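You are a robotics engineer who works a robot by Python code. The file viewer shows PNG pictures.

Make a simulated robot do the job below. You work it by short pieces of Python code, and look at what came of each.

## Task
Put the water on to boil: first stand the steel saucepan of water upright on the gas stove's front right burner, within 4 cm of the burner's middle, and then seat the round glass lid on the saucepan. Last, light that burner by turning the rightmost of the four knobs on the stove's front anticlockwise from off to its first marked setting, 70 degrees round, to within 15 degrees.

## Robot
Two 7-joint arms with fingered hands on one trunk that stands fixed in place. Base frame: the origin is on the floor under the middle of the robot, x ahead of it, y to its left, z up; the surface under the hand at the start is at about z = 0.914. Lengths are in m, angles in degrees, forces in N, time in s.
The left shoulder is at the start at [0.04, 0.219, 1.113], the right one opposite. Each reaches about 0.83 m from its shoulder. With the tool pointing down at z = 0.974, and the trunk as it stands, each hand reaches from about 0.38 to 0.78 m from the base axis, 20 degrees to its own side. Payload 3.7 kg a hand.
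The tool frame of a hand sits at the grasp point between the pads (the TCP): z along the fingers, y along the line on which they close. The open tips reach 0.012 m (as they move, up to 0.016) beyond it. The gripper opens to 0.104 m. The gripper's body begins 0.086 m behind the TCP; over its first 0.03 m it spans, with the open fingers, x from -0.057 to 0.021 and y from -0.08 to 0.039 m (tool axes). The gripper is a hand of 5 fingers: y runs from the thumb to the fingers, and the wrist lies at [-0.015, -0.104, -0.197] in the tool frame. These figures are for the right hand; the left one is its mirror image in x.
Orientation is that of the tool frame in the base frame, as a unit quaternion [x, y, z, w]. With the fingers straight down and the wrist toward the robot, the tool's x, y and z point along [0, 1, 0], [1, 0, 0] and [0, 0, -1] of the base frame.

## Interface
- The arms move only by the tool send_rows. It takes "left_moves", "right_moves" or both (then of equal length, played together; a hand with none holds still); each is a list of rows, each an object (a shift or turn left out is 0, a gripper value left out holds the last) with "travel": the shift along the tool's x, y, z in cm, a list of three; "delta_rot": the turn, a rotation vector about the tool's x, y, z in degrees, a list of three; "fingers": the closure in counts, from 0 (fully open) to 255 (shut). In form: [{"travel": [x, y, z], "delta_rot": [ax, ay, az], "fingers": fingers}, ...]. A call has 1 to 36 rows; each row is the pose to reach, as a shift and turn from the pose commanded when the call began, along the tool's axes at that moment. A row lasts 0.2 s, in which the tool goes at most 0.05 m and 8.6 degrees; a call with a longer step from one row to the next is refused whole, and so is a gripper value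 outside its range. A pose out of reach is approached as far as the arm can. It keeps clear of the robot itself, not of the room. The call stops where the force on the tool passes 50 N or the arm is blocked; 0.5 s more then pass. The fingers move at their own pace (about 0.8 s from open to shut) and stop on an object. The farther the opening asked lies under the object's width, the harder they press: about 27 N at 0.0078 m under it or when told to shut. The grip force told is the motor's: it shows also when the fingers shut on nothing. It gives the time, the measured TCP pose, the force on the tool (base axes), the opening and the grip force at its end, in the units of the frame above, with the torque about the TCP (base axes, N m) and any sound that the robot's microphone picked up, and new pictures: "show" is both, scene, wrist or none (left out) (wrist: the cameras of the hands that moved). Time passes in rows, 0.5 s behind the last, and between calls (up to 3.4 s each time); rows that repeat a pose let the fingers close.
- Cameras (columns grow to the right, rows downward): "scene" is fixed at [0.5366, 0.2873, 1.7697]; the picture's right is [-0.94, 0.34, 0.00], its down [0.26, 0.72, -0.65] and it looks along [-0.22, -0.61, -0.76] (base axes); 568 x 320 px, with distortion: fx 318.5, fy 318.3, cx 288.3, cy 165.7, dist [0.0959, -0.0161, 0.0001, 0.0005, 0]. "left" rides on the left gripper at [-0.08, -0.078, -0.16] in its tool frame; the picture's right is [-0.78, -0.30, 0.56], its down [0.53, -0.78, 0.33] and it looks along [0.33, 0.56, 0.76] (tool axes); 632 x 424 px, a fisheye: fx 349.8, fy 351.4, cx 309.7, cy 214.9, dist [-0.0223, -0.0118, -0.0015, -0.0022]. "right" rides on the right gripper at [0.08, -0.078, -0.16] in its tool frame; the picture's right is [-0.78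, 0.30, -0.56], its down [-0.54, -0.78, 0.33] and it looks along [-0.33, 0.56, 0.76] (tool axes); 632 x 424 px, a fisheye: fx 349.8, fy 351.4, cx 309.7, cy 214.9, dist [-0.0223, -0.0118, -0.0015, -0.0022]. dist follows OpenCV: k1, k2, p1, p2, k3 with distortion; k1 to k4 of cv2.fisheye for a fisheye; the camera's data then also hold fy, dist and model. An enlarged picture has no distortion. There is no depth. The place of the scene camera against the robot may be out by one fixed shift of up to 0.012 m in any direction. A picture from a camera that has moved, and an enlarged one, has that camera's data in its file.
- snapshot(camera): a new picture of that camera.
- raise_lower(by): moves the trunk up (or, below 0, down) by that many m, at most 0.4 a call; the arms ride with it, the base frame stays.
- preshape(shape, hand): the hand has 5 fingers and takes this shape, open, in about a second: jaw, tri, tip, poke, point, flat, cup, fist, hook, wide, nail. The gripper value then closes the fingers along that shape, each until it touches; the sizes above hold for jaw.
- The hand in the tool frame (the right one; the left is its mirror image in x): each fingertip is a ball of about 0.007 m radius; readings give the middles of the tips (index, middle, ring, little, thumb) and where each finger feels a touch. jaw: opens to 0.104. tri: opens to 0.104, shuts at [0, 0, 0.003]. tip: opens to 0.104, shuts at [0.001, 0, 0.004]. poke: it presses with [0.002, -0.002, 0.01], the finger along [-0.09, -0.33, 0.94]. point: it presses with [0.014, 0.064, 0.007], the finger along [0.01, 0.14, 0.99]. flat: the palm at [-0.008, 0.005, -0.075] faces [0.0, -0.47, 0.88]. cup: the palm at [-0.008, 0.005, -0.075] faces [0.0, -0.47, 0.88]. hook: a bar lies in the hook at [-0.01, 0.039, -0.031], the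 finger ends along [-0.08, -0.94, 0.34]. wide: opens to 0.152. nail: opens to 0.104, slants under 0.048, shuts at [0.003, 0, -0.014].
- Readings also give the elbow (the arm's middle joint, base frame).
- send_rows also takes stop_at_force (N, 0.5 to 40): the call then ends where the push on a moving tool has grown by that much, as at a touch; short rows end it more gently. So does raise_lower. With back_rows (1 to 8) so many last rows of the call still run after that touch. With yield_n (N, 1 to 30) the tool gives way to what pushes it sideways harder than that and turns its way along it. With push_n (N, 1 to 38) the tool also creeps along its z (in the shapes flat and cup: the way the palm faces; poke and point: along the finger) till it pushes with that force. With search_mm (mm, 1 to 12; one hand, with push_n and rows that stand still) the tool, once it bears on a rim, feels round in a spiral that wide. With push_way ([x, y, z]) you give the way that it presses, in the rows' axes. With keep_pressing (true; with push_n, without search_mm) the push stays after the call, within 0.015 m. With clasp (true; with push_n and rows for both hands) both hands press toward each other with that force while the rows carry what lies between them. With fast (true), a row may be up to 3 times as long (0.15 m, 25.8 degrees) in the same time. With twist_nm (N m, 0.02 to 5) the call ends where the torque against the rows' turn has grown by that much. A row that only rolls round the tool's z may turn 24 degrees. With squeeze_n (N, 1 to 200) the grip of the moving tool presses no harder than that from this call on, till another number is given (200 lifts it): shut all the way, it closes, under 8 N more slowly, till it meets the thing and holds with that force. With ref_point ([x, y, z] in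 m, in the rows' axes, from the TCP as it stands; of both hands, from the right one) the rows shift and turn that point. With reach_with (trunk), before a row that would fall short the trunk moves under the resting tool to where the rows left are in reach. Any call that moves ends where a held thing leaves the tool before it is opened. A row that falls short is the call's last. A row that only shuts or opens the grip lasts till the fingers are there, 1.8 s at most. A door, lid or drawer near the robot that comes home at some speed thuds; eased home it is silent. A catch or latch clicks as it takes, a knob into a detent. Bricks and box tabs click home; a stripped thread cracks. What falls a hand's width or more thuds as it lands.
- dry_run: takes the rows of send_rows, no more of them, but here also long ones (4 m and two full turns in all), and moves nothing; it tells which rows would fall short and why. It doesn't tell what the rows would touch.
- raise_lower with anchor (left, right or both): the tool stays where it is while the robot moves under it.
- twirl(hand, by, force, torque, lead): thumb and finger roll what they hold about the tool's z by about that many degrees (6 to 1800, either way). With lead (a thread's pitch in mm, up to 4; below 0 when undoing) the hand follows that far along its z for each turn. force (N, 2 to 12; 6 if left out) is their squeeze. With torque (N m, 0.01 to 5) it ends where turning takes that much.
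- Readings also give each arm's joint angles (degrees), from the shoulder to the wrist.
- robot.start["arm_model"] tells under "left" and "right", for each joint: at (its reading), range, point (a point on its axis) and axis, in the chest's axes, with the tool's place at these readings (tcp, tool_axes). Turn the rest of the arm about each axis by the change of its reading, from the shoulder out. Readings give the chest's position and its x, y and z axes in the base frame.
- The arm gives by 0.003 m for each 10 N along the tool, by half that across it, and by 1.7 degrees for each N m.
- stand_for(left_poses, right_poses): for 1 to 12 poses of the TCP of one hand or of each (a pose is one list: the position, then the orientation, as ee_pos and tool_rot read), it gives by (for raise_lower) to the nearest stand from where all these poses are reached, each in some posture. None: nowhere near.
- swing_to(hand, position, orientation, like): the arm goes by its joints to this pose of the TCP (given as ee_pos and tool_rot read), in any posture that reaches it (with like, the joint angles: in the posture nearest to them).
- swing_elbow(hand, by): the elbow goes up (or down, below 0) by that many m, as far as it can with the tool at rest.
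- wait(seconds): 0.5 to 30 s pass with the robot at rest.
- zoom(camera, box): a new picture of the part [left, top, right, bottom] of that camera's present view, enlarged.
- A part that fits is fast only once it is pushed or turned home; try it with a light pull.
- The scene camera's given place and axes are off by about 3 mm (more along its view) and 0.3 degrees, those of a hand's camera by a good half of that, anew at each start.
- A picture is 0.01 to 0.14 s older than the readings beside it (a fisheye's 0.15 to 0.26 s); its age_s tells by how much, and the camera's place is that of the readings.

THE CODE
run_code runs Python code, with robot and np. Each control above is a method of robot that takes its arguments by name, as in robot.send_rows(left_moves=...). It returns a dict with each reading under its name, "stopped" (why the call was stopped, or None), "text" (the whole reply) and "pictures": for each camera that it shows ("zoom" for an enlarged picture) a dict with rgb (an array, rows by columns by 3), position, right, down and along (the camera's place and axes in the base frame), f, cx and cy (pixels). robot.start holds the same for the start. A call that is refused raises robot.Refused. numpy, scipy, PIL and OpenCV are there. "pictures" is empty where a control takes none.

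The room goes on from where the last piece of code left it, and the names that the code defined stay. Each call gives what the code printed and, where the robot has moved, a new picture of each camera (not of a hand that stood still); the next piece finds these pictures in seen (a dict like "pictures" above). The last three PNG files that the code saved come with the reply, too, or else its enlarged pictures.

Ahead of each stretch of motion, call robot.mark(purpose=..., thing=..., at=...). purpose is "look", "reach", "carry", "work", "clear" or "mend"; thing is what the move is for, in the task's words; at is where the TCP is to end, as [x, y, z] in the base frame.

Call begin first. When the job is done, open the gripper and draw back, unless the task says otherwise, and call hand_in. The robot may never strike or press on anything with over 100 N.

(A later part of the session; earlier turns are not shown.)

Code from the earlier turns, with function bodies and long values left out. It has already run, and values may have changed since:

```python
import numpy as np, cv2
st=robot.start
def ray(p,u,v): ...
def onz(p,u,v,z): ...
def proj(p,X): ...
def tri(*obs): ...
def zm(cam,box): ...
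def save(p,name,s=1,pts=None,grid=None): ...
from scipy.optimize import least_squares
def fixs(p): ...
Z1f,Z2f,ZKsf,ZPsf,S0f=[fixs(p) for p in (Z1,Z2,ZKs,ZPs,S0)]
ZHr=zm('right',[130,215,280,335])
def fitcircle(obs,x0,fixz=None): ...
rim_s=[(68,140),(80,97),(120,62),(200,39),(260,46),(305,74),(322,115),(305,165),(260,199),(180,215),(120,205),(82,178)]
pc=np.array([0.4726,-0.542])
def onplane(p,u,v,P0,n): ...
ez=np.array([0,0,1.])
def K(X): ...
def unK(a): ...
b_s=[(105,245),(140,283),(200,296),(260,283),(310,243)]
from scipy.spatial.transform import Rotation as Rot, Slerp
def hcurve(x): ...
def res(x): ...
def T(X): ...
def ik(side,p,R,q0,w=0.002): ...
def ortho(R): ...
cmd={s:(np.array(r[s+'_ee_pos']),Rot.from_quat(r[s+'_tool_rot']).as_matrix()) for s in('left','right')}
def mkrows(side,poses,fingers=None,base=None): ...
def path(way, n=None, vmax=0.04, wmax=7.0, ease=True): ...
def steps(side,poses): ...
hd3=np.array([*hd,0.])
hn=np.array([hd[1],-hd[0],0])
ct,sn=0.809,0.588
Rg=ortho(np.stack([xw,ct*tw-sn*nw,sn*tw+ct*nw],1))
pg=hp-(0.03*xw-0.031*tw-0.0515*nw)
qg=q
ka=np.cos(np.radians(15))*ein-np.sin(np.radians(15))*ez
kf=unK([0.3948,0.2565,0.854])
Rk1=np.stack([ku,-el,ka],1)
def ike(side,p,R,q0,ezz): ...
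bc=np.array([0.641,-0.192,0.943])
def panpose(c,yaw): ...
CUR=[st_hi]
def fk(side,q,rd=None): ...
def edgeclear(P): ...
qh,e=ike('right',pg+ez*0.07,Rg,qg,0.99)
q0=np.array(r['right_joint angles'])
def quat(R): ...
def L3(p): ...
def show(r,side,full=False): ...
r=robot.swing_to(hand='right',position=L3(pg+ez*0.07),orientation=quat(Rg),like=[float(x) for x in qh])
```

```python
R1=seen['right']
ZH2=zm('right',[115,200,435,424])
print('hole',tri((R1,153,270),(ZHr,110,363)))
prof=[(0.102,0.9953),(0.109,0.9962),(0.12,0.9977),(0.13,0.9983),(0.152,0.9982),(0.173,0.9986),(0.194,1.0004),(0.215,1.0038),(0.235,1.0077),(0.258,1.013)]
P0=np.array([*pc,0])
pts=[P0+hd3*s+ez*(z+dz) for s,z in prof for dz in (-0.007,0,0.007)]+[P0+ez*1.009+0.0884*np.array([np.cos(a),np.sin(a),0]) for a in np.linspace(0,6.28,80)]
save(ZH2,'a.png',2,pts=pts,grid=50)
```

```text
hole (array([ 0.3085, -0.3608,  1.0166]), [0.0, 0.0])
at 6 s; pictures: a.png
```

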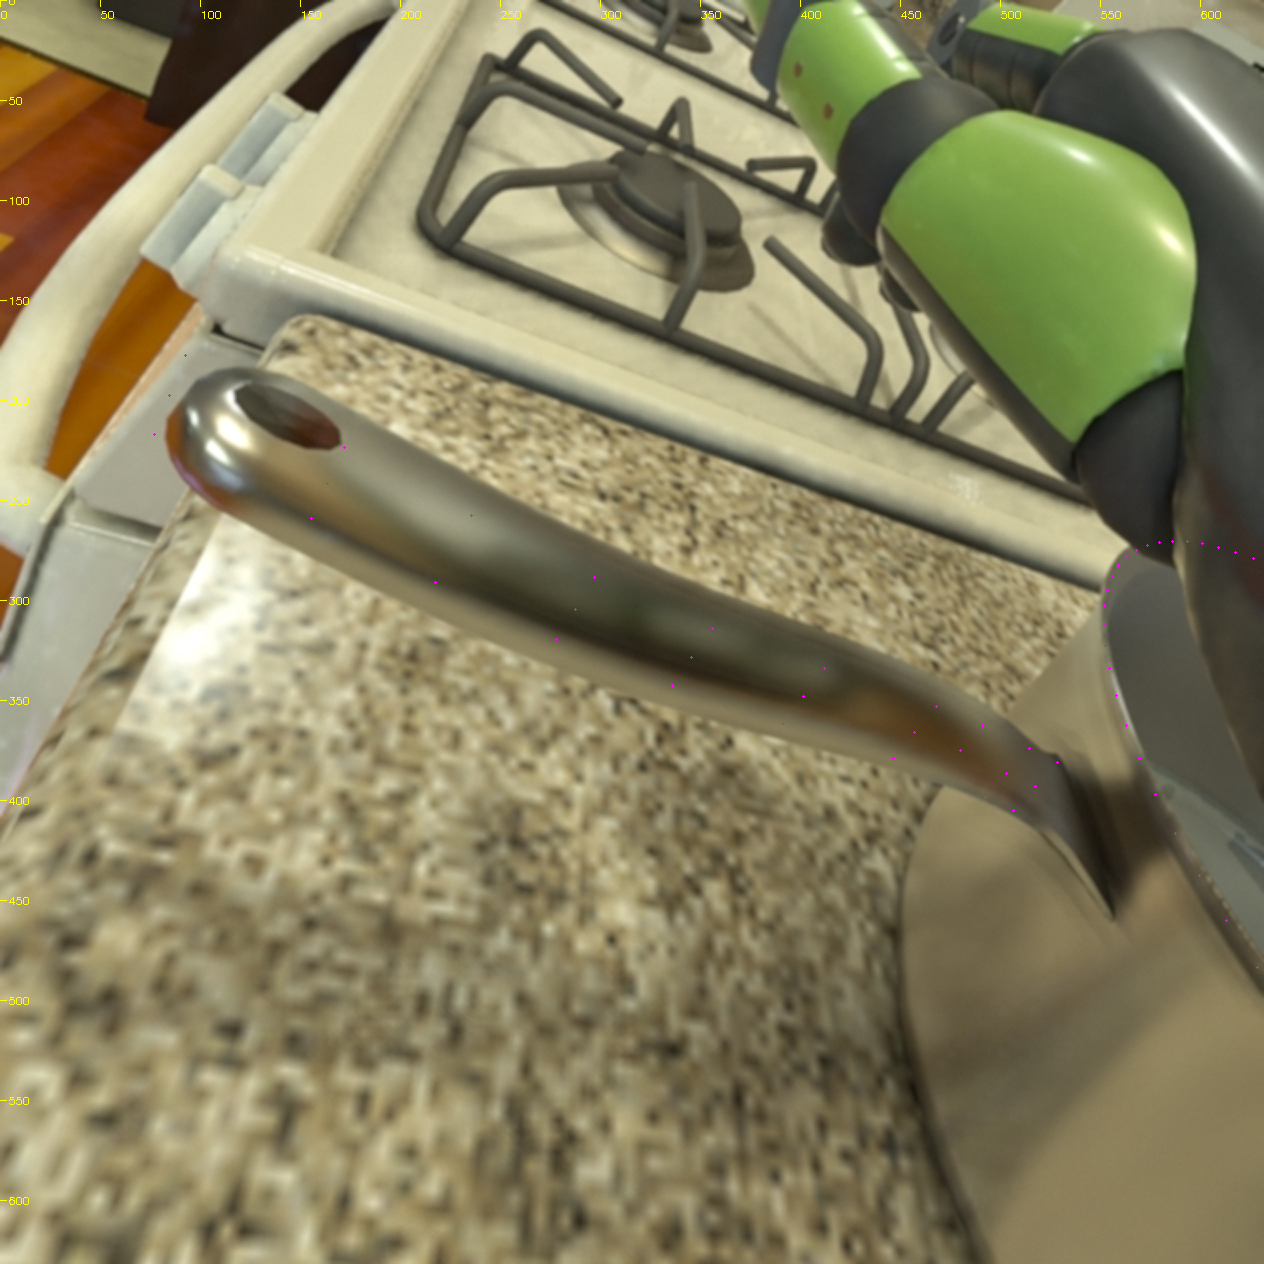

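```python
def move(side,poses,fingers=None,**kw):
    rows=mkrows(side,poses,fingers)
    r=robot.send_rows(**{side+'_moves':rows},**kw)
    if r['stopped'] is None: cmd[side]=poses[-1]
    else:
        print('STOP',r['stopped']);cmd[side]=(np.array(r[side+'_ee_pos']),Rot.from_quat(r[side+'_tool_rot']).as_matrix())
    return r
cmd['left']=(np.array(r['left_ee_pos']),Rot.from_quat(r['left_tool_rot']).as_matrix())
pre=kf-ka*0.085
ps=path([cmd['left'],(pre,Rk1)],wmax=7.8);print(len(ps),steps('left',ps))
d=robot.dry_run(left_moves=mkrows('left',ps))['text'];print(d)
if d.startswith('every row'):
    robot.mark(purpose='reach',thing='rightmost knob',at=L3(pre))
    r=move('left',ps,fingers=np.linspace(0,150,len(ps)));show(r,'left')
    robot.mark(purpose='reach',thing='steel saucepan',at=L3(pg))
    r=robot.raise_lower(by=0.10,anchor='both');show(r,'left');show(r,'right',True)
```

```text
25 (np.float64(0.013382091850449477), np.float64(7.417195788128951))
every row is in reach
left fingertips at the last pose, as now bent (base frame): [[0.362, -0.08, 0.868], [0.365, -0.085, 0.885], [0.374, 0.0, 0.915], [0.373, 0.002, 0.927], [0.446, 0.003, 0.876]]
left t 11.9 stopped None pos [ 0.4023 -0.039   0.8762] K [0.312  0.2569 0.8762] err mm [-0.2  0.7  0.2] deg [ 0.1 -0.1 -0. ]
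  F [-0.1, 0.7, 0.6] T [0.01, -0.02, 0.03] gap 0.0428 grip 0.1 q [50.8, 46.3, -78.3, 117.4, -65.2, 16.0, 41.1] elbowK [-0.1505  0.4635  0.9723]
left t 14.0 stopped None pos [ 0.4021 -0.0386  0.8757] K [0.3116 0.257  0.8757] err mm [-0.4  1.1 -0.3] deg [ 0.1 -0.1 -0. ]
  F [0.7, 0.6, 0.6] T [0.03, 0.01, 0.02] gap 0.0428 grip 0.1 q [31.3, 39.6, -67.3, 104.0, -58.0, 24.4, 17.0] elbowK [-0.1632  0.4155  0.9957]
right t 14.0 stopped None pos [ 0.3825 -0.3954  1.0229] K [ 0.5501 -0.0091  1.0229] err mm [ 0.6  0.2 -0.8] deg [-0.1  0.  -0.1]
  F [-0.1, -0.4, -0.2] T [-0.03, 0.0, -0.01] gap 0.04 grip 0.0 q [-31.0, 57.1, 41.9, 104.9, 126.2, -59.8, -55.0] elbowK [ 0.3275 -0.3689  1.0635]
time_s: 14.0
left_ee_pos: [0.4021, -0.0386, 0.8757]
left_tool_rot: [0.734, -0.303, 0.562, 0.232]
left_contact_force: [0.7, 0.6, 0.6]
left_wrist_torque: [0.03, 0.01, 0.02]
left_finger_gap: 0.0428
left_grasp_force: 0.1
left_shape: tri
left_fingertips: [[-0.0093, 0.0288, 0.0046], [0.0085, 0.0287, 0.0038], [0.0248, -0.0072, -0.0555], [0.0371, -0.0071, -0.0613], [-0.0007, -0.0289, 0.0028]]
left_joint angles: [31.3, 39.6, -67.3, 104.0, -58.0, 24.4, 17.0]
left_elbow: [0.1784, 0.4092, 0.9957]
right_ee_pos: [0.3825, -0.3954, 1.0229]
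right_tool_rot: [0.406, 0.857, 0.313, 0.057]
right_contact_force: [-0.1, -0.4, -0.2]
right_wrist_torque: [-0.03, 0.0, -0.01]
right_finger_gap: 0.04
right_grasp_force: 0.0
right_shape: hook
right_fingertips: [[0.0075, 0.0332, -0.016], [-0.0111, 0.037, -0.0097], [-0.0277, 0.0316, -0.0148], [-0.0461, 0.0207, -0.0302], [0.0486, 0.0484, -0.0405]]
right_joint angles: [-31.0, 57.1, 41.9, 104.9, 126.2, -59.8, -55.0]
right_elbow: [-0.0293, -0.4924, 1.0635]
trunk travel left (down, up): [-0.45, 0.021]
chest position: [0.0002, -0.0012, 1.2087]
chest axes: [[1.0, 0.0, -0.0007], [0.0, 1.0, 0.0014], [0.0007, -0.0014, 1.0]]
at 14 s; pictures: scene, left
```

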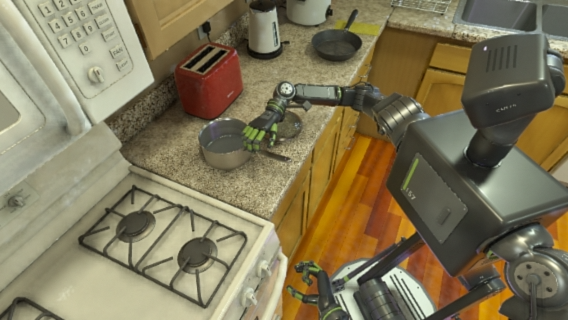

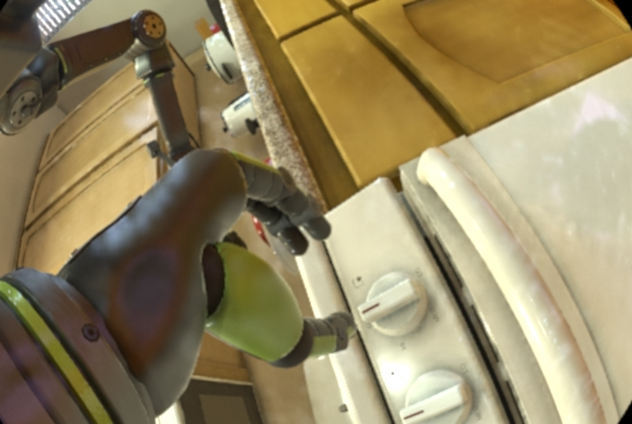

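```python
ps=path([cmd['right'],(pg+ez*0.0015,Rg)],n=8)
r=move('right',ps,stop_at_force=3);show(r,'right');print([l for l in r['text'].split('\n') if 'touch' in l or 'tips' in l])
A=fixs(zm('scene',[215,95,315,175]));save(A,'a.png',2)
```

```text
right t 17.3 stopped None pos [ 0.3817 -0.3945  0.956 ] K [ 0.5489 -0.0091  0.956 ] err mm [-0.2  1.1  0.8] deg [-0.1  0.  -0.1]
  F [0.4, -0.8, -0.1] T [0.01, 0.02, 0.0] gap 0.04 grip 0.1 q [-27.7, 52.1, 32.8, 99.5, 124.9, -59.5, -65.0] elbowK [ 0.3142 -0.3605  1.0401]
['left_fingertips: [[-0.0093, 0.0288, 0.0046], [0.0085, 0.0287, 0.0038], [0.0248, -0.0072, -0.0555], [0.0371, -0.0071, -0.0613], [-0.0007, -0.0289, 0.0028]]', 'right_fingertips: [[0.0075, 0.0332, -0.016], [-0.0111, 0.037, -0.0097], [-0.0277, 0.0316, -0.0148], [-0.0461, 0.0207, -0.0302], [0.0486, 0.0484, -0.0405]]']
at 17 s; pictures: scene, right, a.png
```

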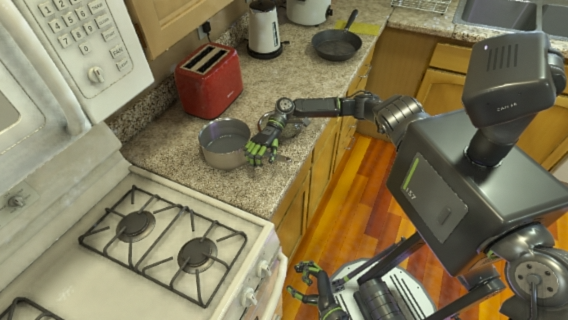

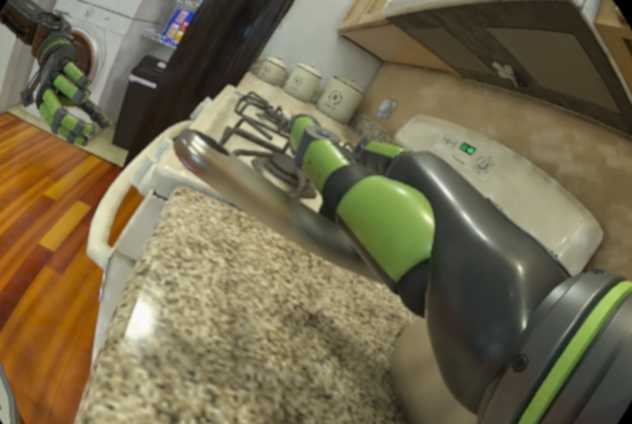

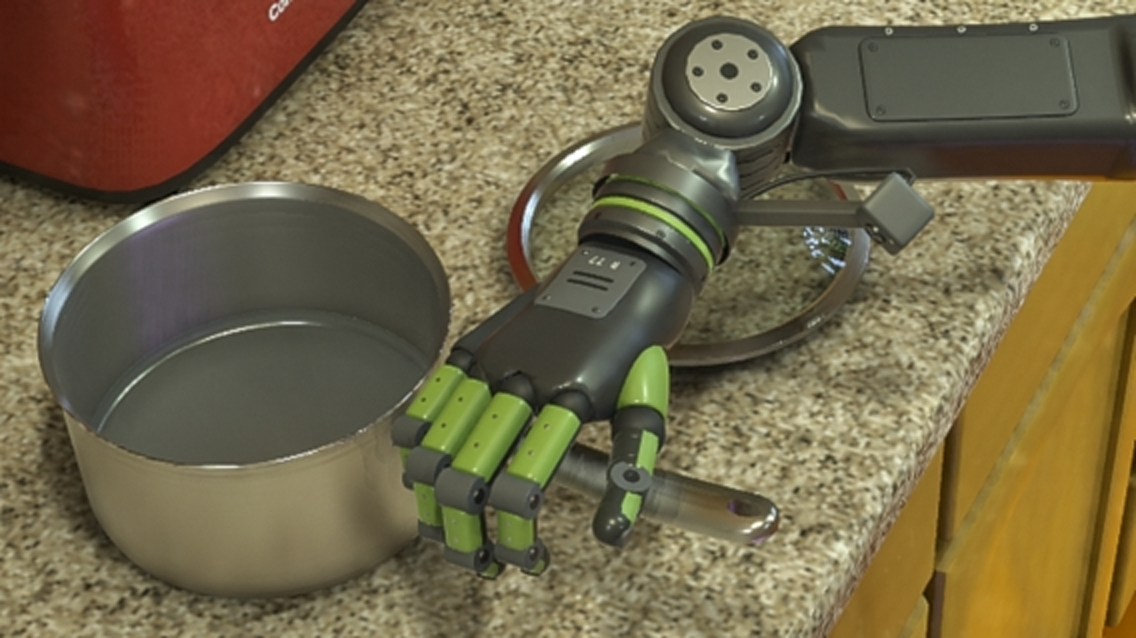

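```python
def tn(r):
    t=np.array(r['right_fingertips']);return np.c_[t[:,0],ct*t[:,1]+sn*t[:,2],-sn*t[:,1]+ct*t[:,2]].round(3).tolist()
def extra(r): print([l for l in r['text'].split('\n') if not l.split(':')[0].replace('left_','').replace('right_','') in ('time_s','ee_pos','tool_rot','contact_force','wrist_torque','finger_gap','grasp_force','shape','fingertips','joint angles','elbow','trunk travel left (down, up)','chest position','chest axes')])
r=move('right',[cmd['right']]*2,fingers=[60,120]);show(r,'right');print(tn(r));extra(r)
A=fixs(zm('scene',[215,95,315,175]));save(A,'a.png',2)
```

```text
right t 19.2 stopped None pos [ 0.3818 -0.3944  0.9562] K [ 0.5489 -0.0089  0.9562] err mm [-0.1  1.2  1. ] deg [-0.1  0.  -0.1]
  F [-0.9, 0.7, -0.7] T [0.03, 0.05, 0.0] gap 0.0217 grip 0.0 q [-27.7, 52.1, 32.8, 99.6, 124.9, -59.5, -65.0] elbowK [ 0.3142 -0.3605  1.0401]
[[0.008, -0.009, -0.033], [-0.009, -0.006, -0.03], [-0.028, -0.01, -0.032], [-0.044, -0.02, -0.038], [0.042, 0.017, -0.063]]
['left_mean force: [-0.12, -0.03, -0.14]', 'right_mean force: [-0.04, -0.14, -0.01]', 'right_touch: [-, -, -, [-0.0431, 0.0067, -0.0479], -]', "right joints allow a turn about the tool's z of: [40.0, -140.0]"]
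at 19 s; pictures: scene, right, a.png
```

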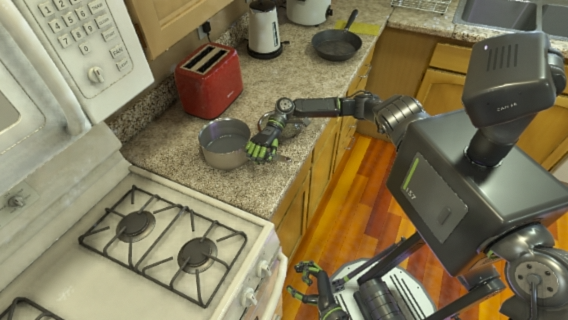

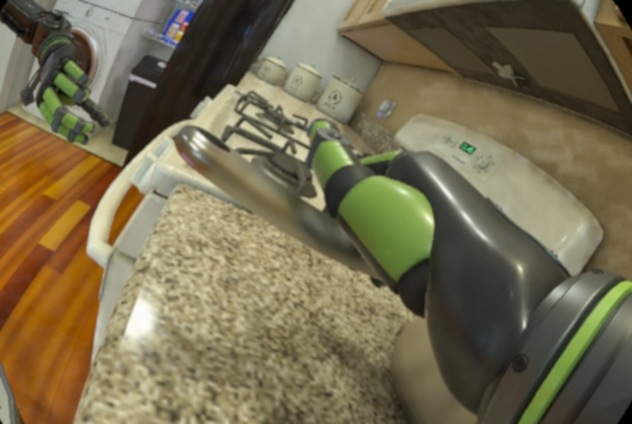

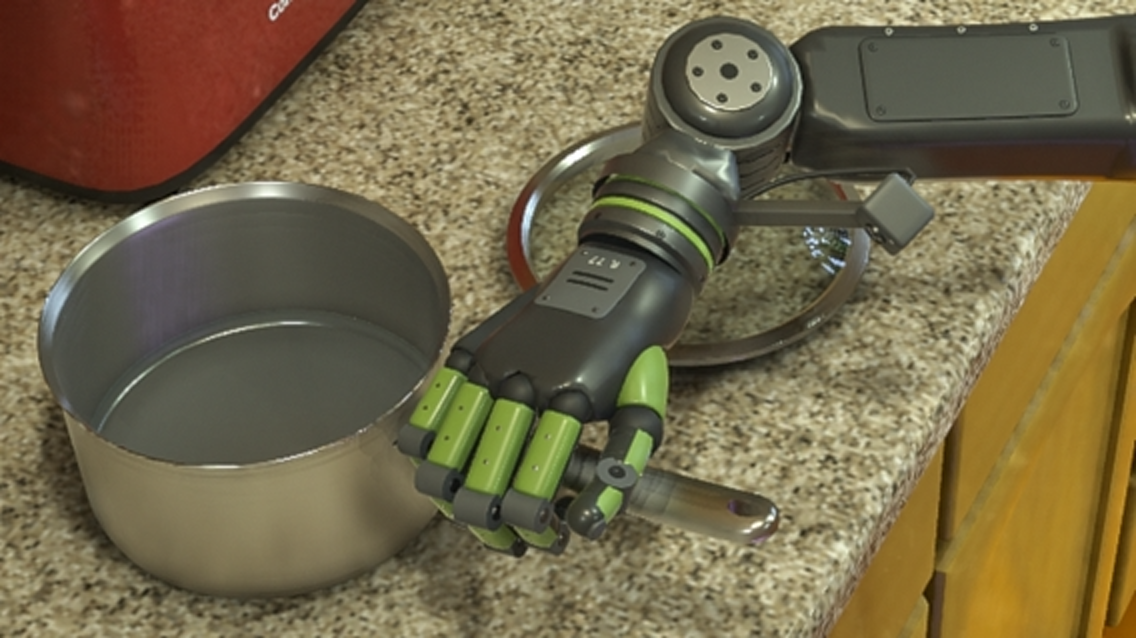

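```python
p0=cmd['right'][0]
r=move('right',[(p0-ez*0.002*k,Rg) for k in range(1,6)],stop_at_force=2);show(r,'right');print(tn(r));extra(r)
A=fixs(zm('scene',[215,95,315,175]));save(A,'a.png',2)
```

```text
STOP stopped in row 5 (right hand): the force on the tool changed by as much as was asked; the commanded pose now lies on the row's line, as far along as the tool got
right t 20.9 stopped stopped in row 5 (right hand): the force on the tool changed by as much as was asked; the commanded pose now lies on the row's line, as far along as the tool got pos [ 0.3821 -0.3946  0.9478] K [ 0.5492 -0.0088  0.9478] err mm [0. 0. 0.] deg [0. 0. 0.]
  F [-0.5, -0.4, 0.7] T [0.0, 0.02, 0.01] gap 0.021 grip 0.0 q [-27.1, 51.5, 31.9, 98.6, 124.6, -59.8, -65.9] elbowK [ 0.3127 -0.3581  1.0348]
[[0.008, -0.009, -0.033], [-0.01, -0.005, -0.03], [-0.028, -0.012, -0.031], [-0.044, -0.022, -0.039], [0.05, 0.015, -0.062]]
['right_touch: [-, -, -, -, [0.0272, 0.0003, -0.0618]]', "right joints allow a turn about the tool's z of: [40.0, -140.0]", "stopped in row 5 (right hand): the force on the tool changed by as much as was asked; the commanded pose now lies on the row's line, as far along as the tool got"]
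at 21 s; pictures: scene, right, a.png
```

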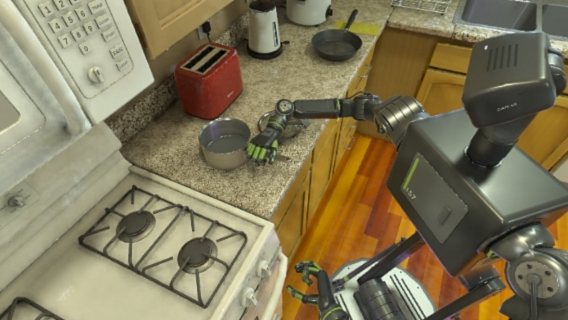

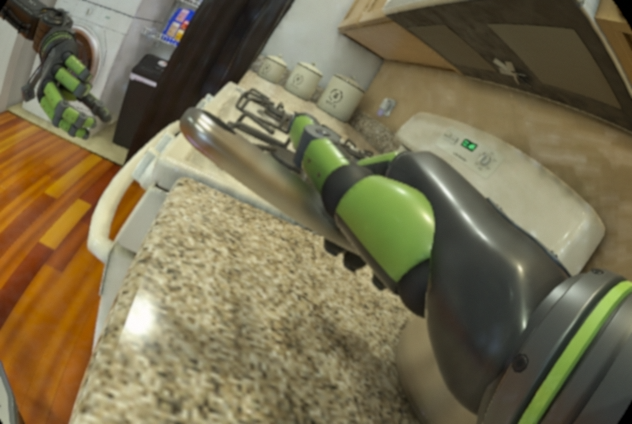

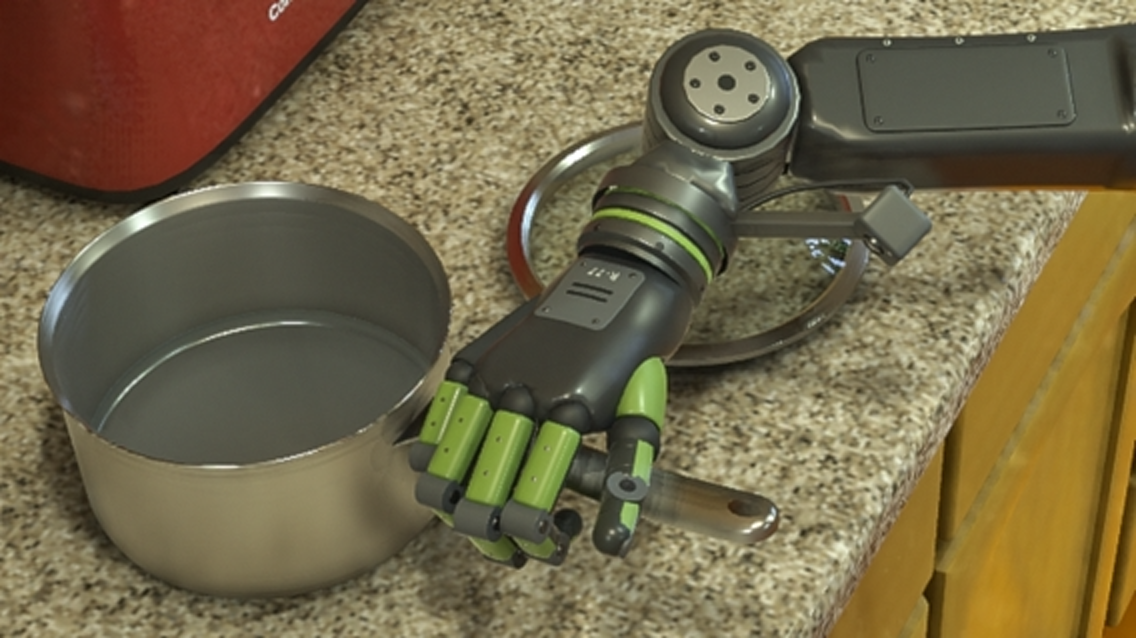

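```python
cmd['right']=(cmd['right'][0],Rg)
r=move('right',[cmd['right']]*4,fingers=[180,255,255,255]);show(r,'right');print(tn(r));extra(r)
A=fixs(zm('scene',[195,95,315,175]));save(A,'a.png',2,pts=[P0+ez*1.009+0.0884*np.array([np.cos(a),np.sin(a),0]) for a in np.linspace(0,6.28,60)])
```

```text
right t 22.6 stopped None pos [ 0.3815 -0.3949  0.9503] K [ 0.549  -0.0095  0.9503] err mm [-0.6 -0.3  2.5] deg [ 0.1  0.2 -0. ]
  F [1.3, 0.5, 0.4] T [0.02, 0.16, 0.09] gap 0.0102 grip 27.0 q [-26.9, 51.7, 31.6, 98.5, 124.6, -59.8, -65.8] elbowK [ 0.3149 -0.3593  1.0367]
[[0.007, -0.02, -0.038], [-0.009, -0.021, -0.038], [-0.028, -0.026, -0.038], [-0.043, -0.031, -0.042], [0.048, 0.015, -0.062]]
['left_mean force: [0.03, -0.16, -0.11]', 'right_mean force: [0.58, 0.21, 0.8]', 'right_touch: [[0.0083, 0.0061, -0.0473], [-0.0092, 0.008, -0.0487], -, -, [0.0303, -0.0013, -0.0624]]', "right joints allow a turn about the tool's z of: [40.0, -140.0]"]
at 23 s; pictures: scene, right, a.png
```

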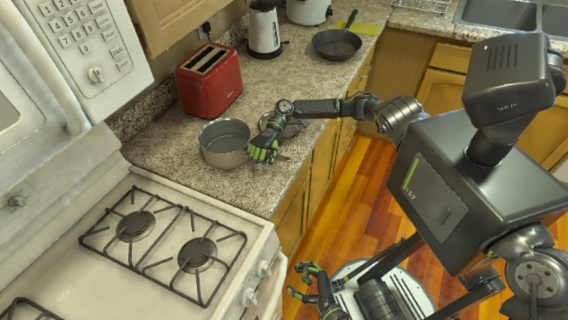

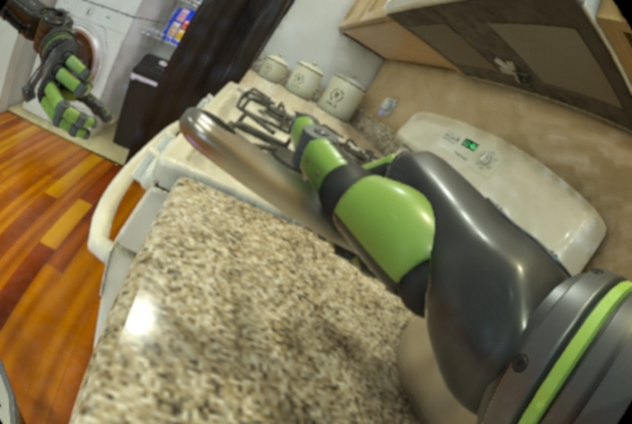

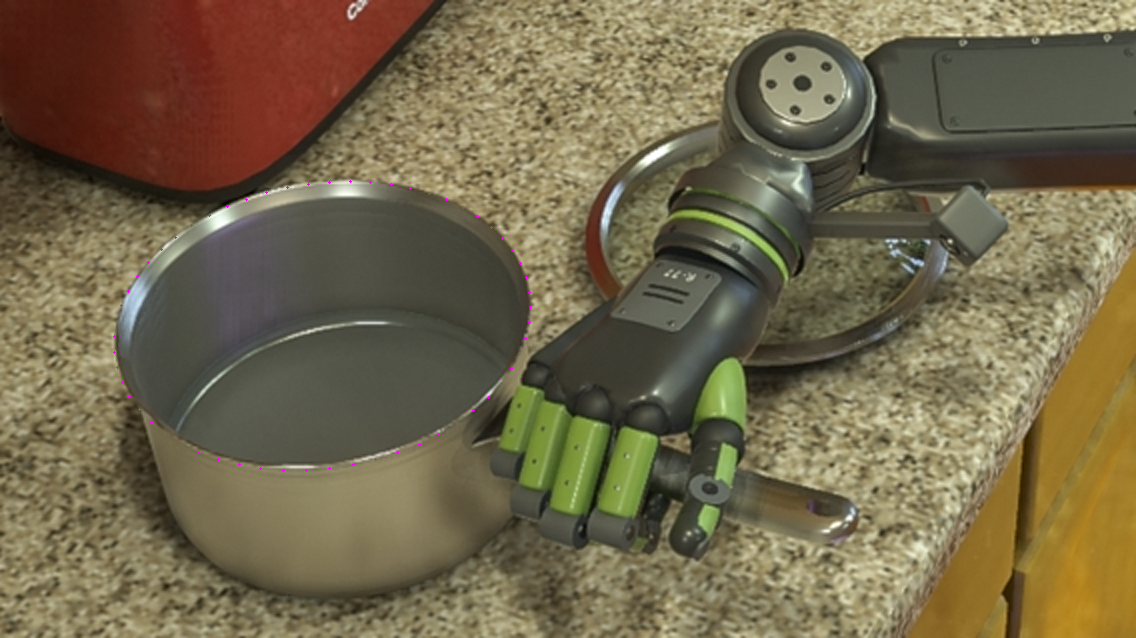

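```python
pG=np.array(r['right_ee_pos']);RG=Rot.from_quat(r['right_tool_rot']).as_matrix()
robot.mark(purpose='carry',thing='steel saucepan',at=L3(panpose(bc,-35)[0]))
p0=cmd['right'][0]
r=move('right',[(p0+ez*z,Rg) for z in (0.002,0.005,0.009,0.013,0.017,0.02,0.02,0.02)]);show(r,'right');print(tn(r));extra(r)
A=fixs(zm('scene',[195,95,315,175]));save(A,'a.png',2,pts=[P0+ez*(1.009+r['right_ee_pos'][2]-pG[2])+0.0884*np.array([np.cos(a),np.sin(a),0]) for a in np.linspace(0,6.28,60)])
```

```text
right t 24.7 stopped None pos [ 0.3825 -0.3945  0.9689] K [ 0.5494 -0.0085  0.9689] err mm [0.4 0.1 1.1] deg [-0.4  0.5  0.5]
  F [-0.6, 0.6, -6.9] T [0.98, 0.48, 0.11] gap 0.0048 grip 27.1 q [-28.0, 52.5, 34.4, 100.7, 124.8, -59.8, -62.3] elbowK [ 0.3153 -0.3606  1.0429]
[[0.007, -0.026, -0.038], [-0.01, -0.029, -0.04], [-0.027, -0.033, -0.041], [-0.044, -0.034, -0.043], [0.05, 0.016, -0.064]]
['left_mean force: [0.19, -0.15, 0.17]', 'right_mean force: [0.29, 0.21, -7.39]', 'right_touch: [[0.0083, 0.0016, -0.0512], [-0.0089, 0.0017, -0.0526], [-0.0259, -0.0014, -0.0576], [-0.0439, -0.0002, -0.0596], [0.0321, 0.0045, -0.0614]]', "right joints allow a turn about the tool's z of: [40.0, -140.0]"]
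at 25 s; pictures: scene, right, a.png
```

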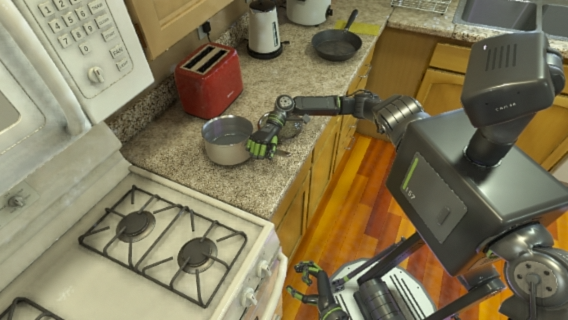

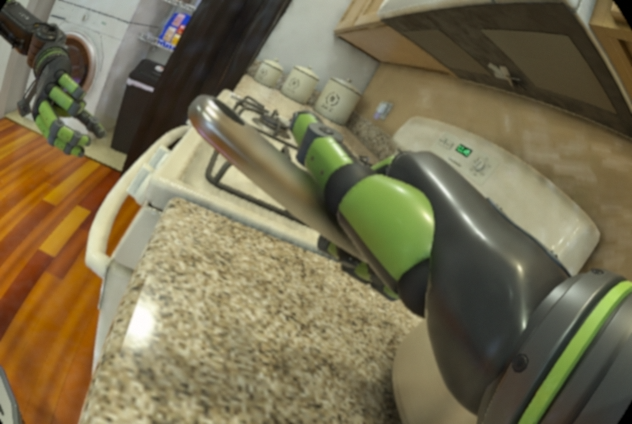

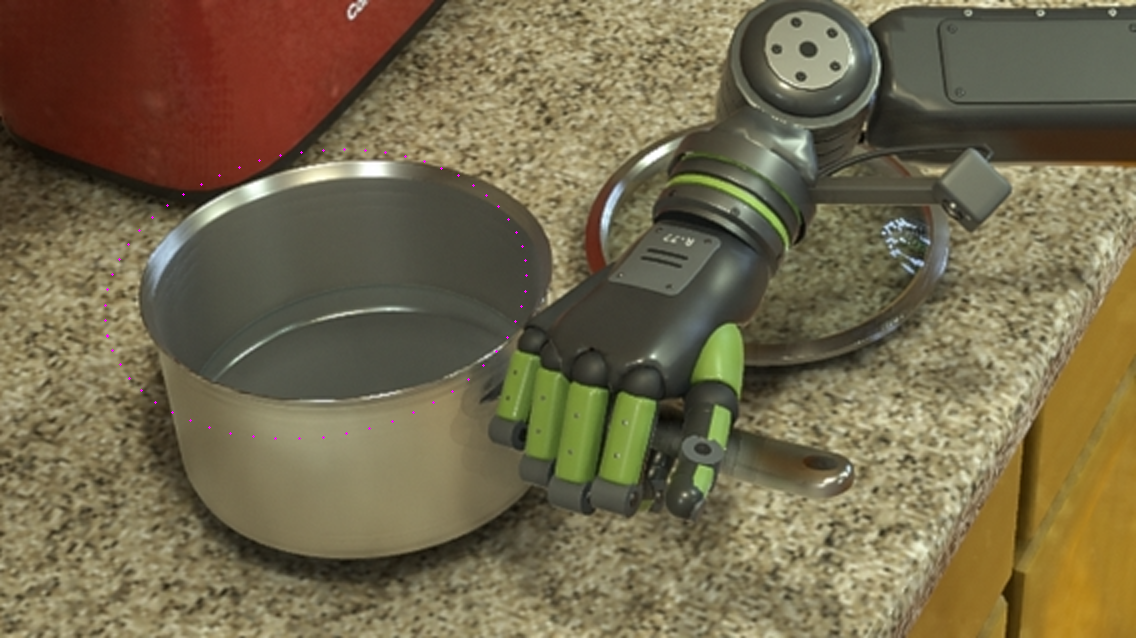

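```python
def fitpan(obs_rim,obs_base,x0,rb=0.083,hb=0.0905,extra_res=None):
    # x: rim centre, tilt rotvec (x,y)
    def res(x):
        n=Rot.from_rotvec([x[3],x[4],0]).apply(ez);c=x[:3];out=[]
        for obs,cc,rr in ((obs_rim,c,0.0884),(obs_base,c-n*hb,rb)):
            for p,uv in obs:
                for u,v in uv:
                    out.append(np.linalg.norm(onplane(p,u,v,cc,n)-cc)-rr)
        if extra_res: out+=list(extra_res(c,n))
        return np.array(out)
    s=least_squares(res,x0);n=Rot.from_rotvec([s.x[3],s.x[4],0]).apply(ez)
    return s.x[:3],n,np.abs(s.fun).max()
Ap=fixs(zm('scene',[197,108,262,172]));save(Ap,'a.png',2,grid=50)
R2=seen['right'];save(R2,'b.png',2,grid=50)
```

```text
at 25 s; pictures: a.png, b.png
```

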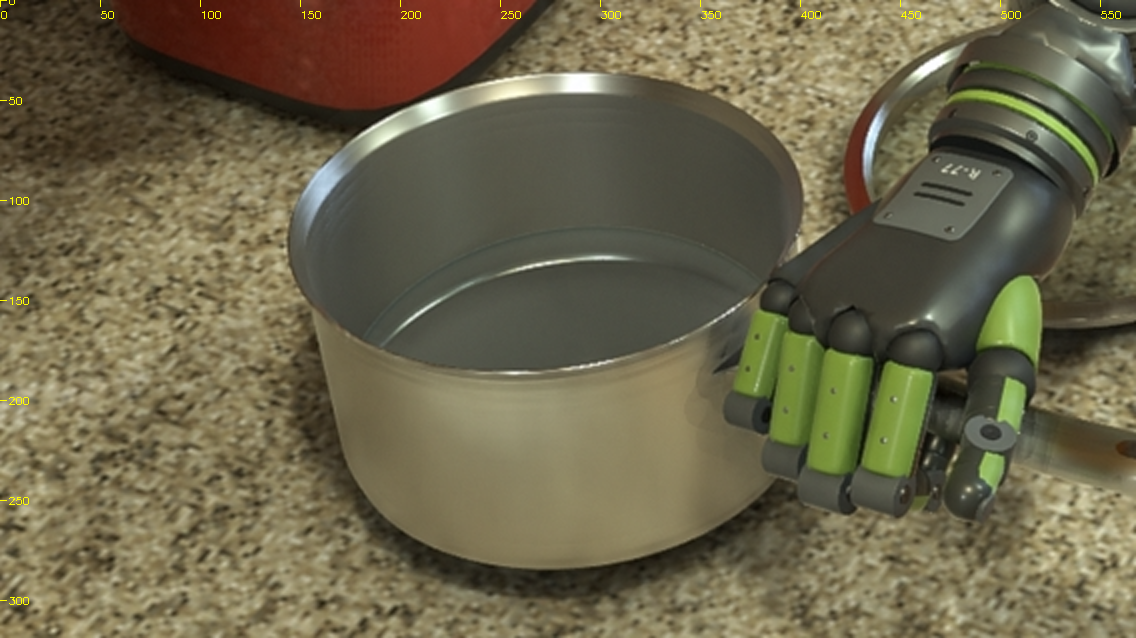

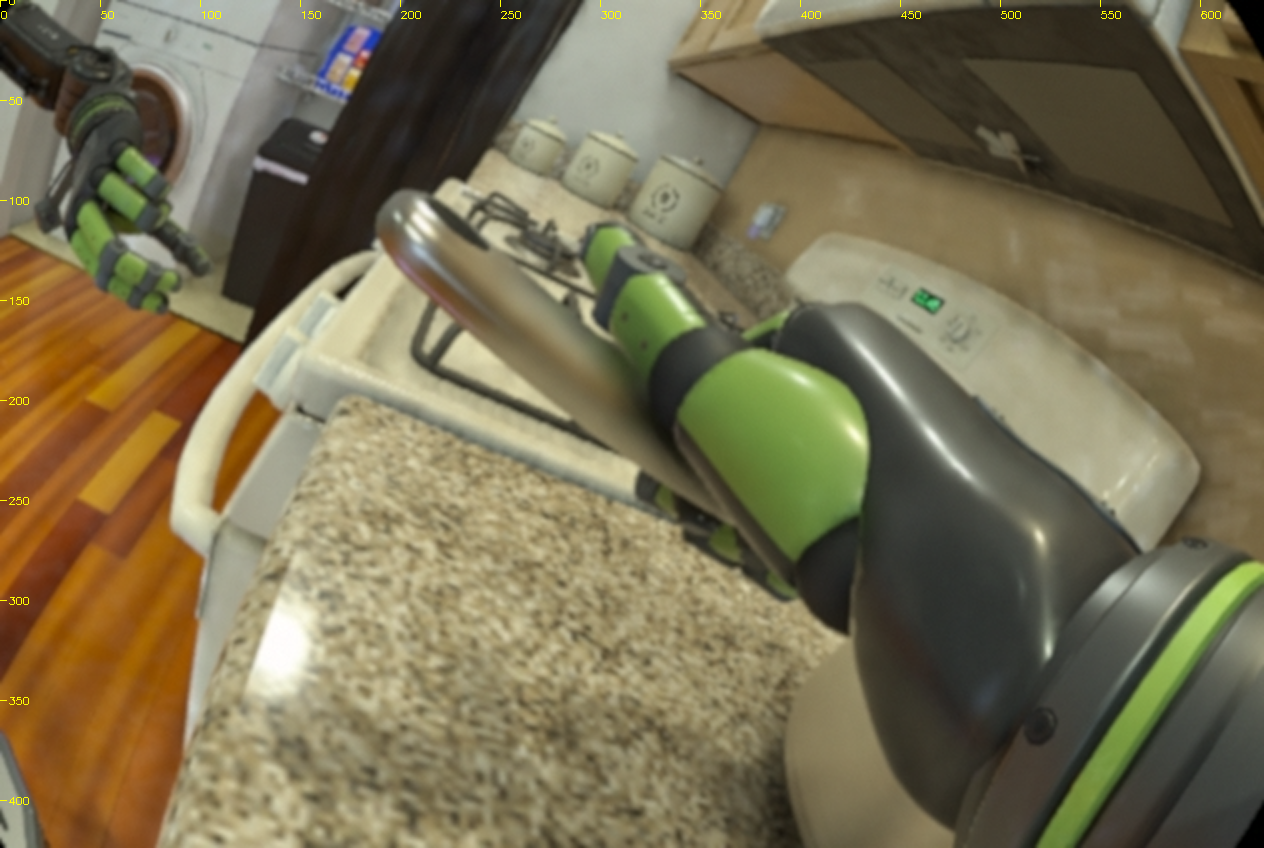

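```python
rim=[(144,122),(152,95),(175,70),(225,46),(290,36),(345,46),(385,70),(402,100),(397,120),(360,158),(320,179),(265,188),(210,181),(170,163),(150,143)]
base=[(185,253),(215,272),(250,283),(280,285),(320,280),(355,266),(380,248)]
hole,e=tri((R2,229,111),(A,822/2,463/2));print('hole',hole,e)
def ex(c,n):
    w=hole-c;h=w@n;return [h-0.0073,np.linalg.norm(w-h*n)-0.2443]
# check on the resting picture first
c,n,e=fitpan([(ZPsf,rim_s)],[(ZPsf,b_s)],[0.47,-0.54,1.01,0,0]);print('rest',c,n,e)
c,n,e=fitpan([(Ap,rim)],[(Ap,base)],[0.47,-0.54,1.02,0,0]);print(c,n,e)
c,n,e=fitpan([(Ap,rim)],[(Ap,base)],[0.47,-0.54,1.02,0,0],extra_res=ex);print(c,n,e)
print('roll',np.degrees(np.arcsin(n@hn)),'pitch',np.degrees(np.arcsin(n@hd3)),'lowest',c[2]-0.095*n[2]-0.078*np.hypot(n[0],n[1]))
w=hole-c;print('handle dir',np.degrees(np.arctan2(w[1],w[0])))
```

```text
hole [ 0.3092 -0.3644  1.0395] [0.001, 0.001]
rest [ 0.4716052  -0.54563738  1.0048056 ] [-0.01523375  0.012685    0.99980349] 0.0011199140040343558
[ 0.45729514 -0.5594744   1.01336801] [-0.05690126 -0.1164771   0.99156207] 0.002397031117009771
[ 0.45753215 -0.55709302  1.01578438] [-0.05275286 -0.12124449  0.99121991] 0.0019311808445341833
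roll -6.920214583471783 pitch -3.1219043712465733 lowest 0.9113050442973821
handle dir 127.58852766418697
at 25 s; pictures: none, as the robot has not moved
```

```python
def align(a,b):
    v=np.cross(a,b);s=np.linalg.norm(v);return Rot.from_rotvec(v/s*np.arctan2(s,a@b)).as_matrix()
n1=n-np.array([-0.012,0.010,0]);n1/=np.linalg.norm(n1);c1=c+np.array([0.001,0.002,0.002])
Ra=align(n1,ez)
pc0,Rc0=cmd['right']
def held(ctarget,Rw,c1=None,base=None):
    # hand pose that puts the rim centre at ctarget after world rotation Rw
    p,R=base;return ctarget+Rw@(p-c1),Rw@R
B1=(pc0,Rc0)
tgt=held(np.array([c1[0]+0.008,c1[1]+0.02,1.009+0.065]),Ra,c1,B1)
ps=path([cmd['right'],tgt],n=8);print(steps('right',ps),tgt[0])
r=move('right',ps+[tgt]*2);show(r,'right');print(tn(r));extra(r)
Ap=fixs(zm('scene',[190,95,262,165]));save(Ap,'a.png',2,grid=50,pts=[np.array([c1[0]+0.008,c1[1]+0.02,1.074])+0.0884*np.array([np.cos(a),np.sin(a),0]) for a in np.linspace(0,6.28,60)])
```

```text
(np.float64(0.006574616133842065), np.float64(1.264818001616429)) [ 0.38769746 -0.38233738  1.00655278]
right t 26.8 stopped None pos [ 0.3869 -0.3837  1.0069] K [0.5449 0.0023 1.0069] err mm [-0.8 -1.4  0.3] deg [0.1 0.3 0.3]
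  F [0.2, -0.8, -8.4] T [1.27, 0.47, 0.0] gap 0.0028 grip 27.1 q [-32.6, 60.1, 40.0, 109.2, 118.3, -55.7, -50.8] elbowK [ 0.3356 -0.3729  1.079 ]
[[0.007, -0.031, -0.039], [-0.01, -0.032, -0.039], [-0.028, -0.038, -0.042], [-0.043, -0.037, -0.044], [0.048, 0.015, -0.065]]
['left_mean force: [0.04, -0.01, -0.17]', 'right_mean force: [-0.02, -0.08, -8.34]', 'right_touch: [[0.0064, -0.0001, -0.0529], [-0.0091, -0.0011, -0.0557], [-0.027, -0.0034, -0.0587], [-0.0427, -0.002, -0.0608], [0.0327, 0.0077, -0.061]]', "right joints allow a turn about the tool's z of: [230.0, -150.0]"]
at 27 s; pictures: scene, right, a.png
```

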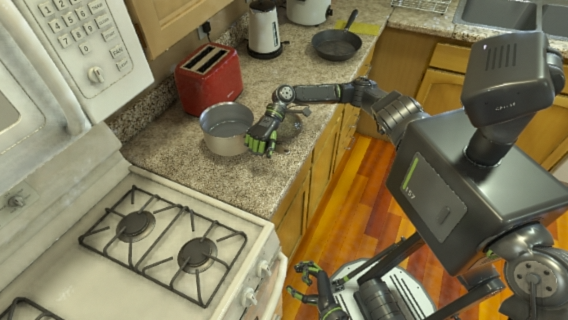

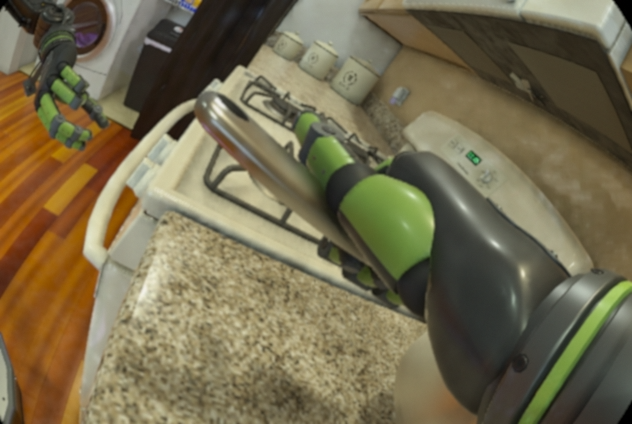

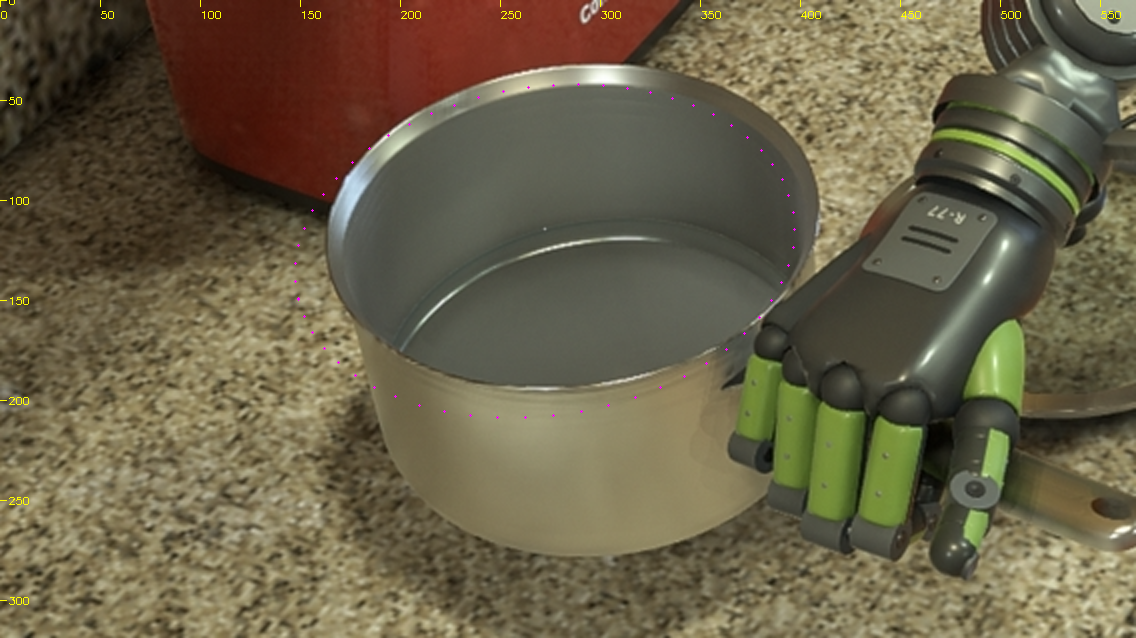

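```python
Ap2=fixs(zm('scene',[190,95,262,165]));R3=robot.snapshot(camera='right');print(R3['text'][:200]);R3=R3['pictures']['right']
g=lambda p:cv2.cvtColor(p['rgb'],cv2.COLOR_RGB2GRAY).astype(np.float32)
print('pan shift px',cv2.phaseCorrelate(g(Ap)[60:260,150:360],g(Ap2)[60:260,150:360]))
rim=[(163,120),(172,90),(200,62),(245,41),(300,32),(350,40),(390,65),(409,100),(404,128),(375,163),(330,185),(280,194),(230,187),(190,169),(168,145)]
base=[(205,244),(230,264),(260,274),(295,278),(330,273),(360,262),(382,248)]
hole,e=tri((R3,233,108),(Ap,1112/2,509/2));print('hole',hole,e)
c,n,e=fitpan([(Ap,rim)],[(Ap,base)],[0.47,-0.54,1.07,0,0],extra_res=ex);print(c,n,e)
print('roll',np.degrees(np.arcsin(n@hn)),'pitch',np.degrees(np.arcsin(n@hd3)),'lowest',c[2]-0.095*n[2]-0.078*np.hypot(n[0],n[1]))
w=hole-c;print('handle dir',np.degrees(np.arctan2(w[1],w[0])))
save(Ap2,'a.png',2,grid=50)
```

```text
taken
pan shift px ((0.023838541439374694, 0.012306597420433718), 0.989238376264219)
hole [ 0.3207 -0.3406  1.0778] [0.0005, 0.0005]
[ 0.45358926 -0.54654118  1.07197413] [-0.02353156 -0.00822901  0.99968923] 0.0016775800298226978
roll -1.3159766498758514 pitch 0.5555383597340114 lowest 0.9750592016454108
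handle dir 122.83325332466762
at 27 s; pictures: a.png
```

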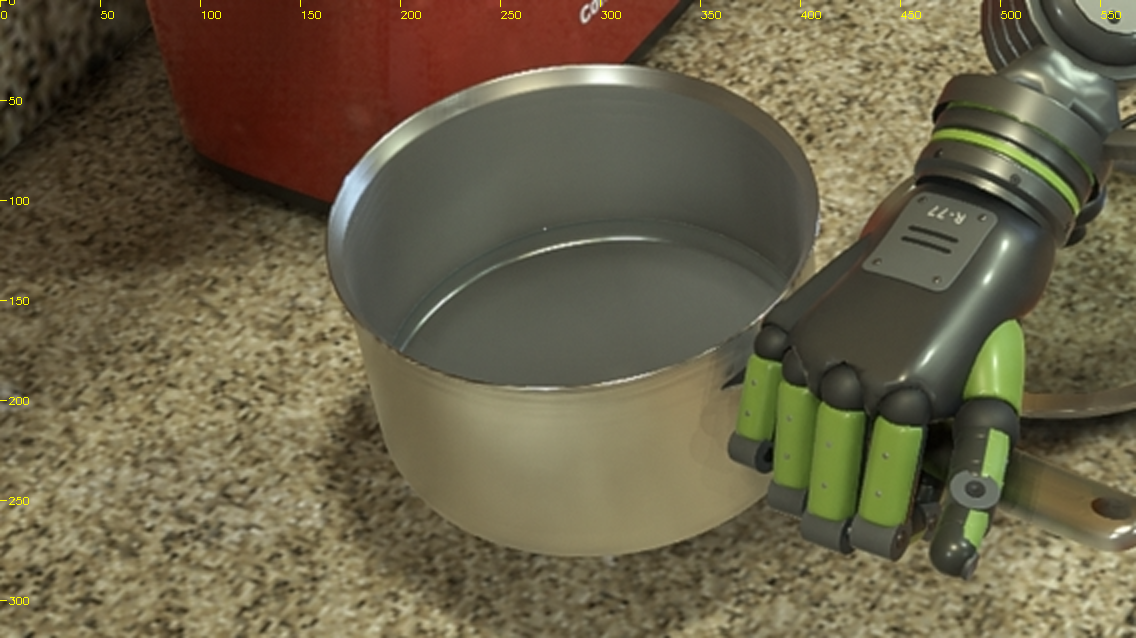

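```python
c2=c+np.array([0.001,0.002,0.002]);B2=cmd['right']
def Rz(a):return Rot.from_euler('z',a,degrees=True).as_matrix()
hov=np.array([0.641,-0.192,1.038+0.03])
N=18
def mj(u): return u**3*(10-15*u+6*u*u)
def sm(u): return (1-np.cos(np.pi*u))/2
ps=[]
for i in range(1,N+1):
    u=sm(i/N);cc=c2+(hov-c2)*u+ez*0.015*np.sin(np.pi*u)
    ps.append(held(cc,Rz(-27*u),c2,B2))
print(steps('right',ps),ps[-1][0]);print(robot.dry_run(right_moves=mkrows('right',ps))['text'])
CUR[0]=r;q=np.array(r['right_joint angles'])
for pp in ps[::2]+[ps[-1]]:
    q,e=ik('right',*pp,q);P=fk('right',q)[2];print(q.round(0),round(e,3),'elbow',K(P[3]),'wrist',K(P[5]),edgeclear(P))
```

```text
(np.float64(0.03944744003685982), np.float64(2.344250398503563)) [ 0.65503795 -0.01710711  1.00057865]
every row is in reach
right fingertips at the last pose, as now bent (base frame): [[0.629, -0.021, 1.044], [0.632, -0.038, 1.044], [0.631, -0.056, 1.045], [0.636, -0.071, 1.046], [0.666, 0.028, 1.068]]
[-32.  60.  39. 109. 118. -55. -51.] 0.0 elbow [ 0.3373 -0.371   1.0803] wrist [ 0.5565 -0.1815  1.1265] 0.183
[-31.  63.  35. 113. 115. -48. -46.] 0.0 elbow [ 0.349  -0.3685  1.09  ] wrist [ 0.5462 -0.1546  1.1289] 0.189
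[-29.  73.  24. 117. 109. -32. -34.] 0.001 elbow [ 0.383  -0.3595  1.1288] wrist [ 0.5272 -0.1039  1.1331] 0.211
[-38. 106.  14. 120. 125.   5. -29.] 0.003 elbow [ 0.45   -0.2895  1.2737] wrist [ 0.5023 -0.0351  1.1371] 0.217
[-49. 131.  19. 119. 144.  26. -29.] 0.001 elbow [ 0.4733 -0.1718  1.3374] wrist [0.4749 0.0437 1.1382] 0.218
[-56. 147.  26. 113. 162.  34. -32.] 0.001 elbow [ 0.4674 -0.0768  1.3492] wrist [0.4487 0.1231 1.135 ] 0.215
[-66. 147.  38. 105. 164.  32. -36.] 2.929 elbow [ 0.4802 -0.0598  1.3089] wrist [0.4524 0.1649 1.1222] 0.202
[-66. 147.  40. 102. 164.  28. -35.] 7.027 elbow [ 0.4799 -0.0593  1.3096] wrist [0.4593 0.1759 1.1352] 0.215
[-66. 147.  42. 101. 164.  26. -35.] 9.38 elbow [ 0.4798 -0.0591  1.3099] wrist [0.4615 0.1802 1.1409] 0.221
[-66. 147.  42. 101. 164.  26. -34.] 9.685 elbow [ 0.4798 -0.0591  1.3099] wrist [0.4617 0.1807 1.1416] 0.222
at 27 s; pictures: scene
```

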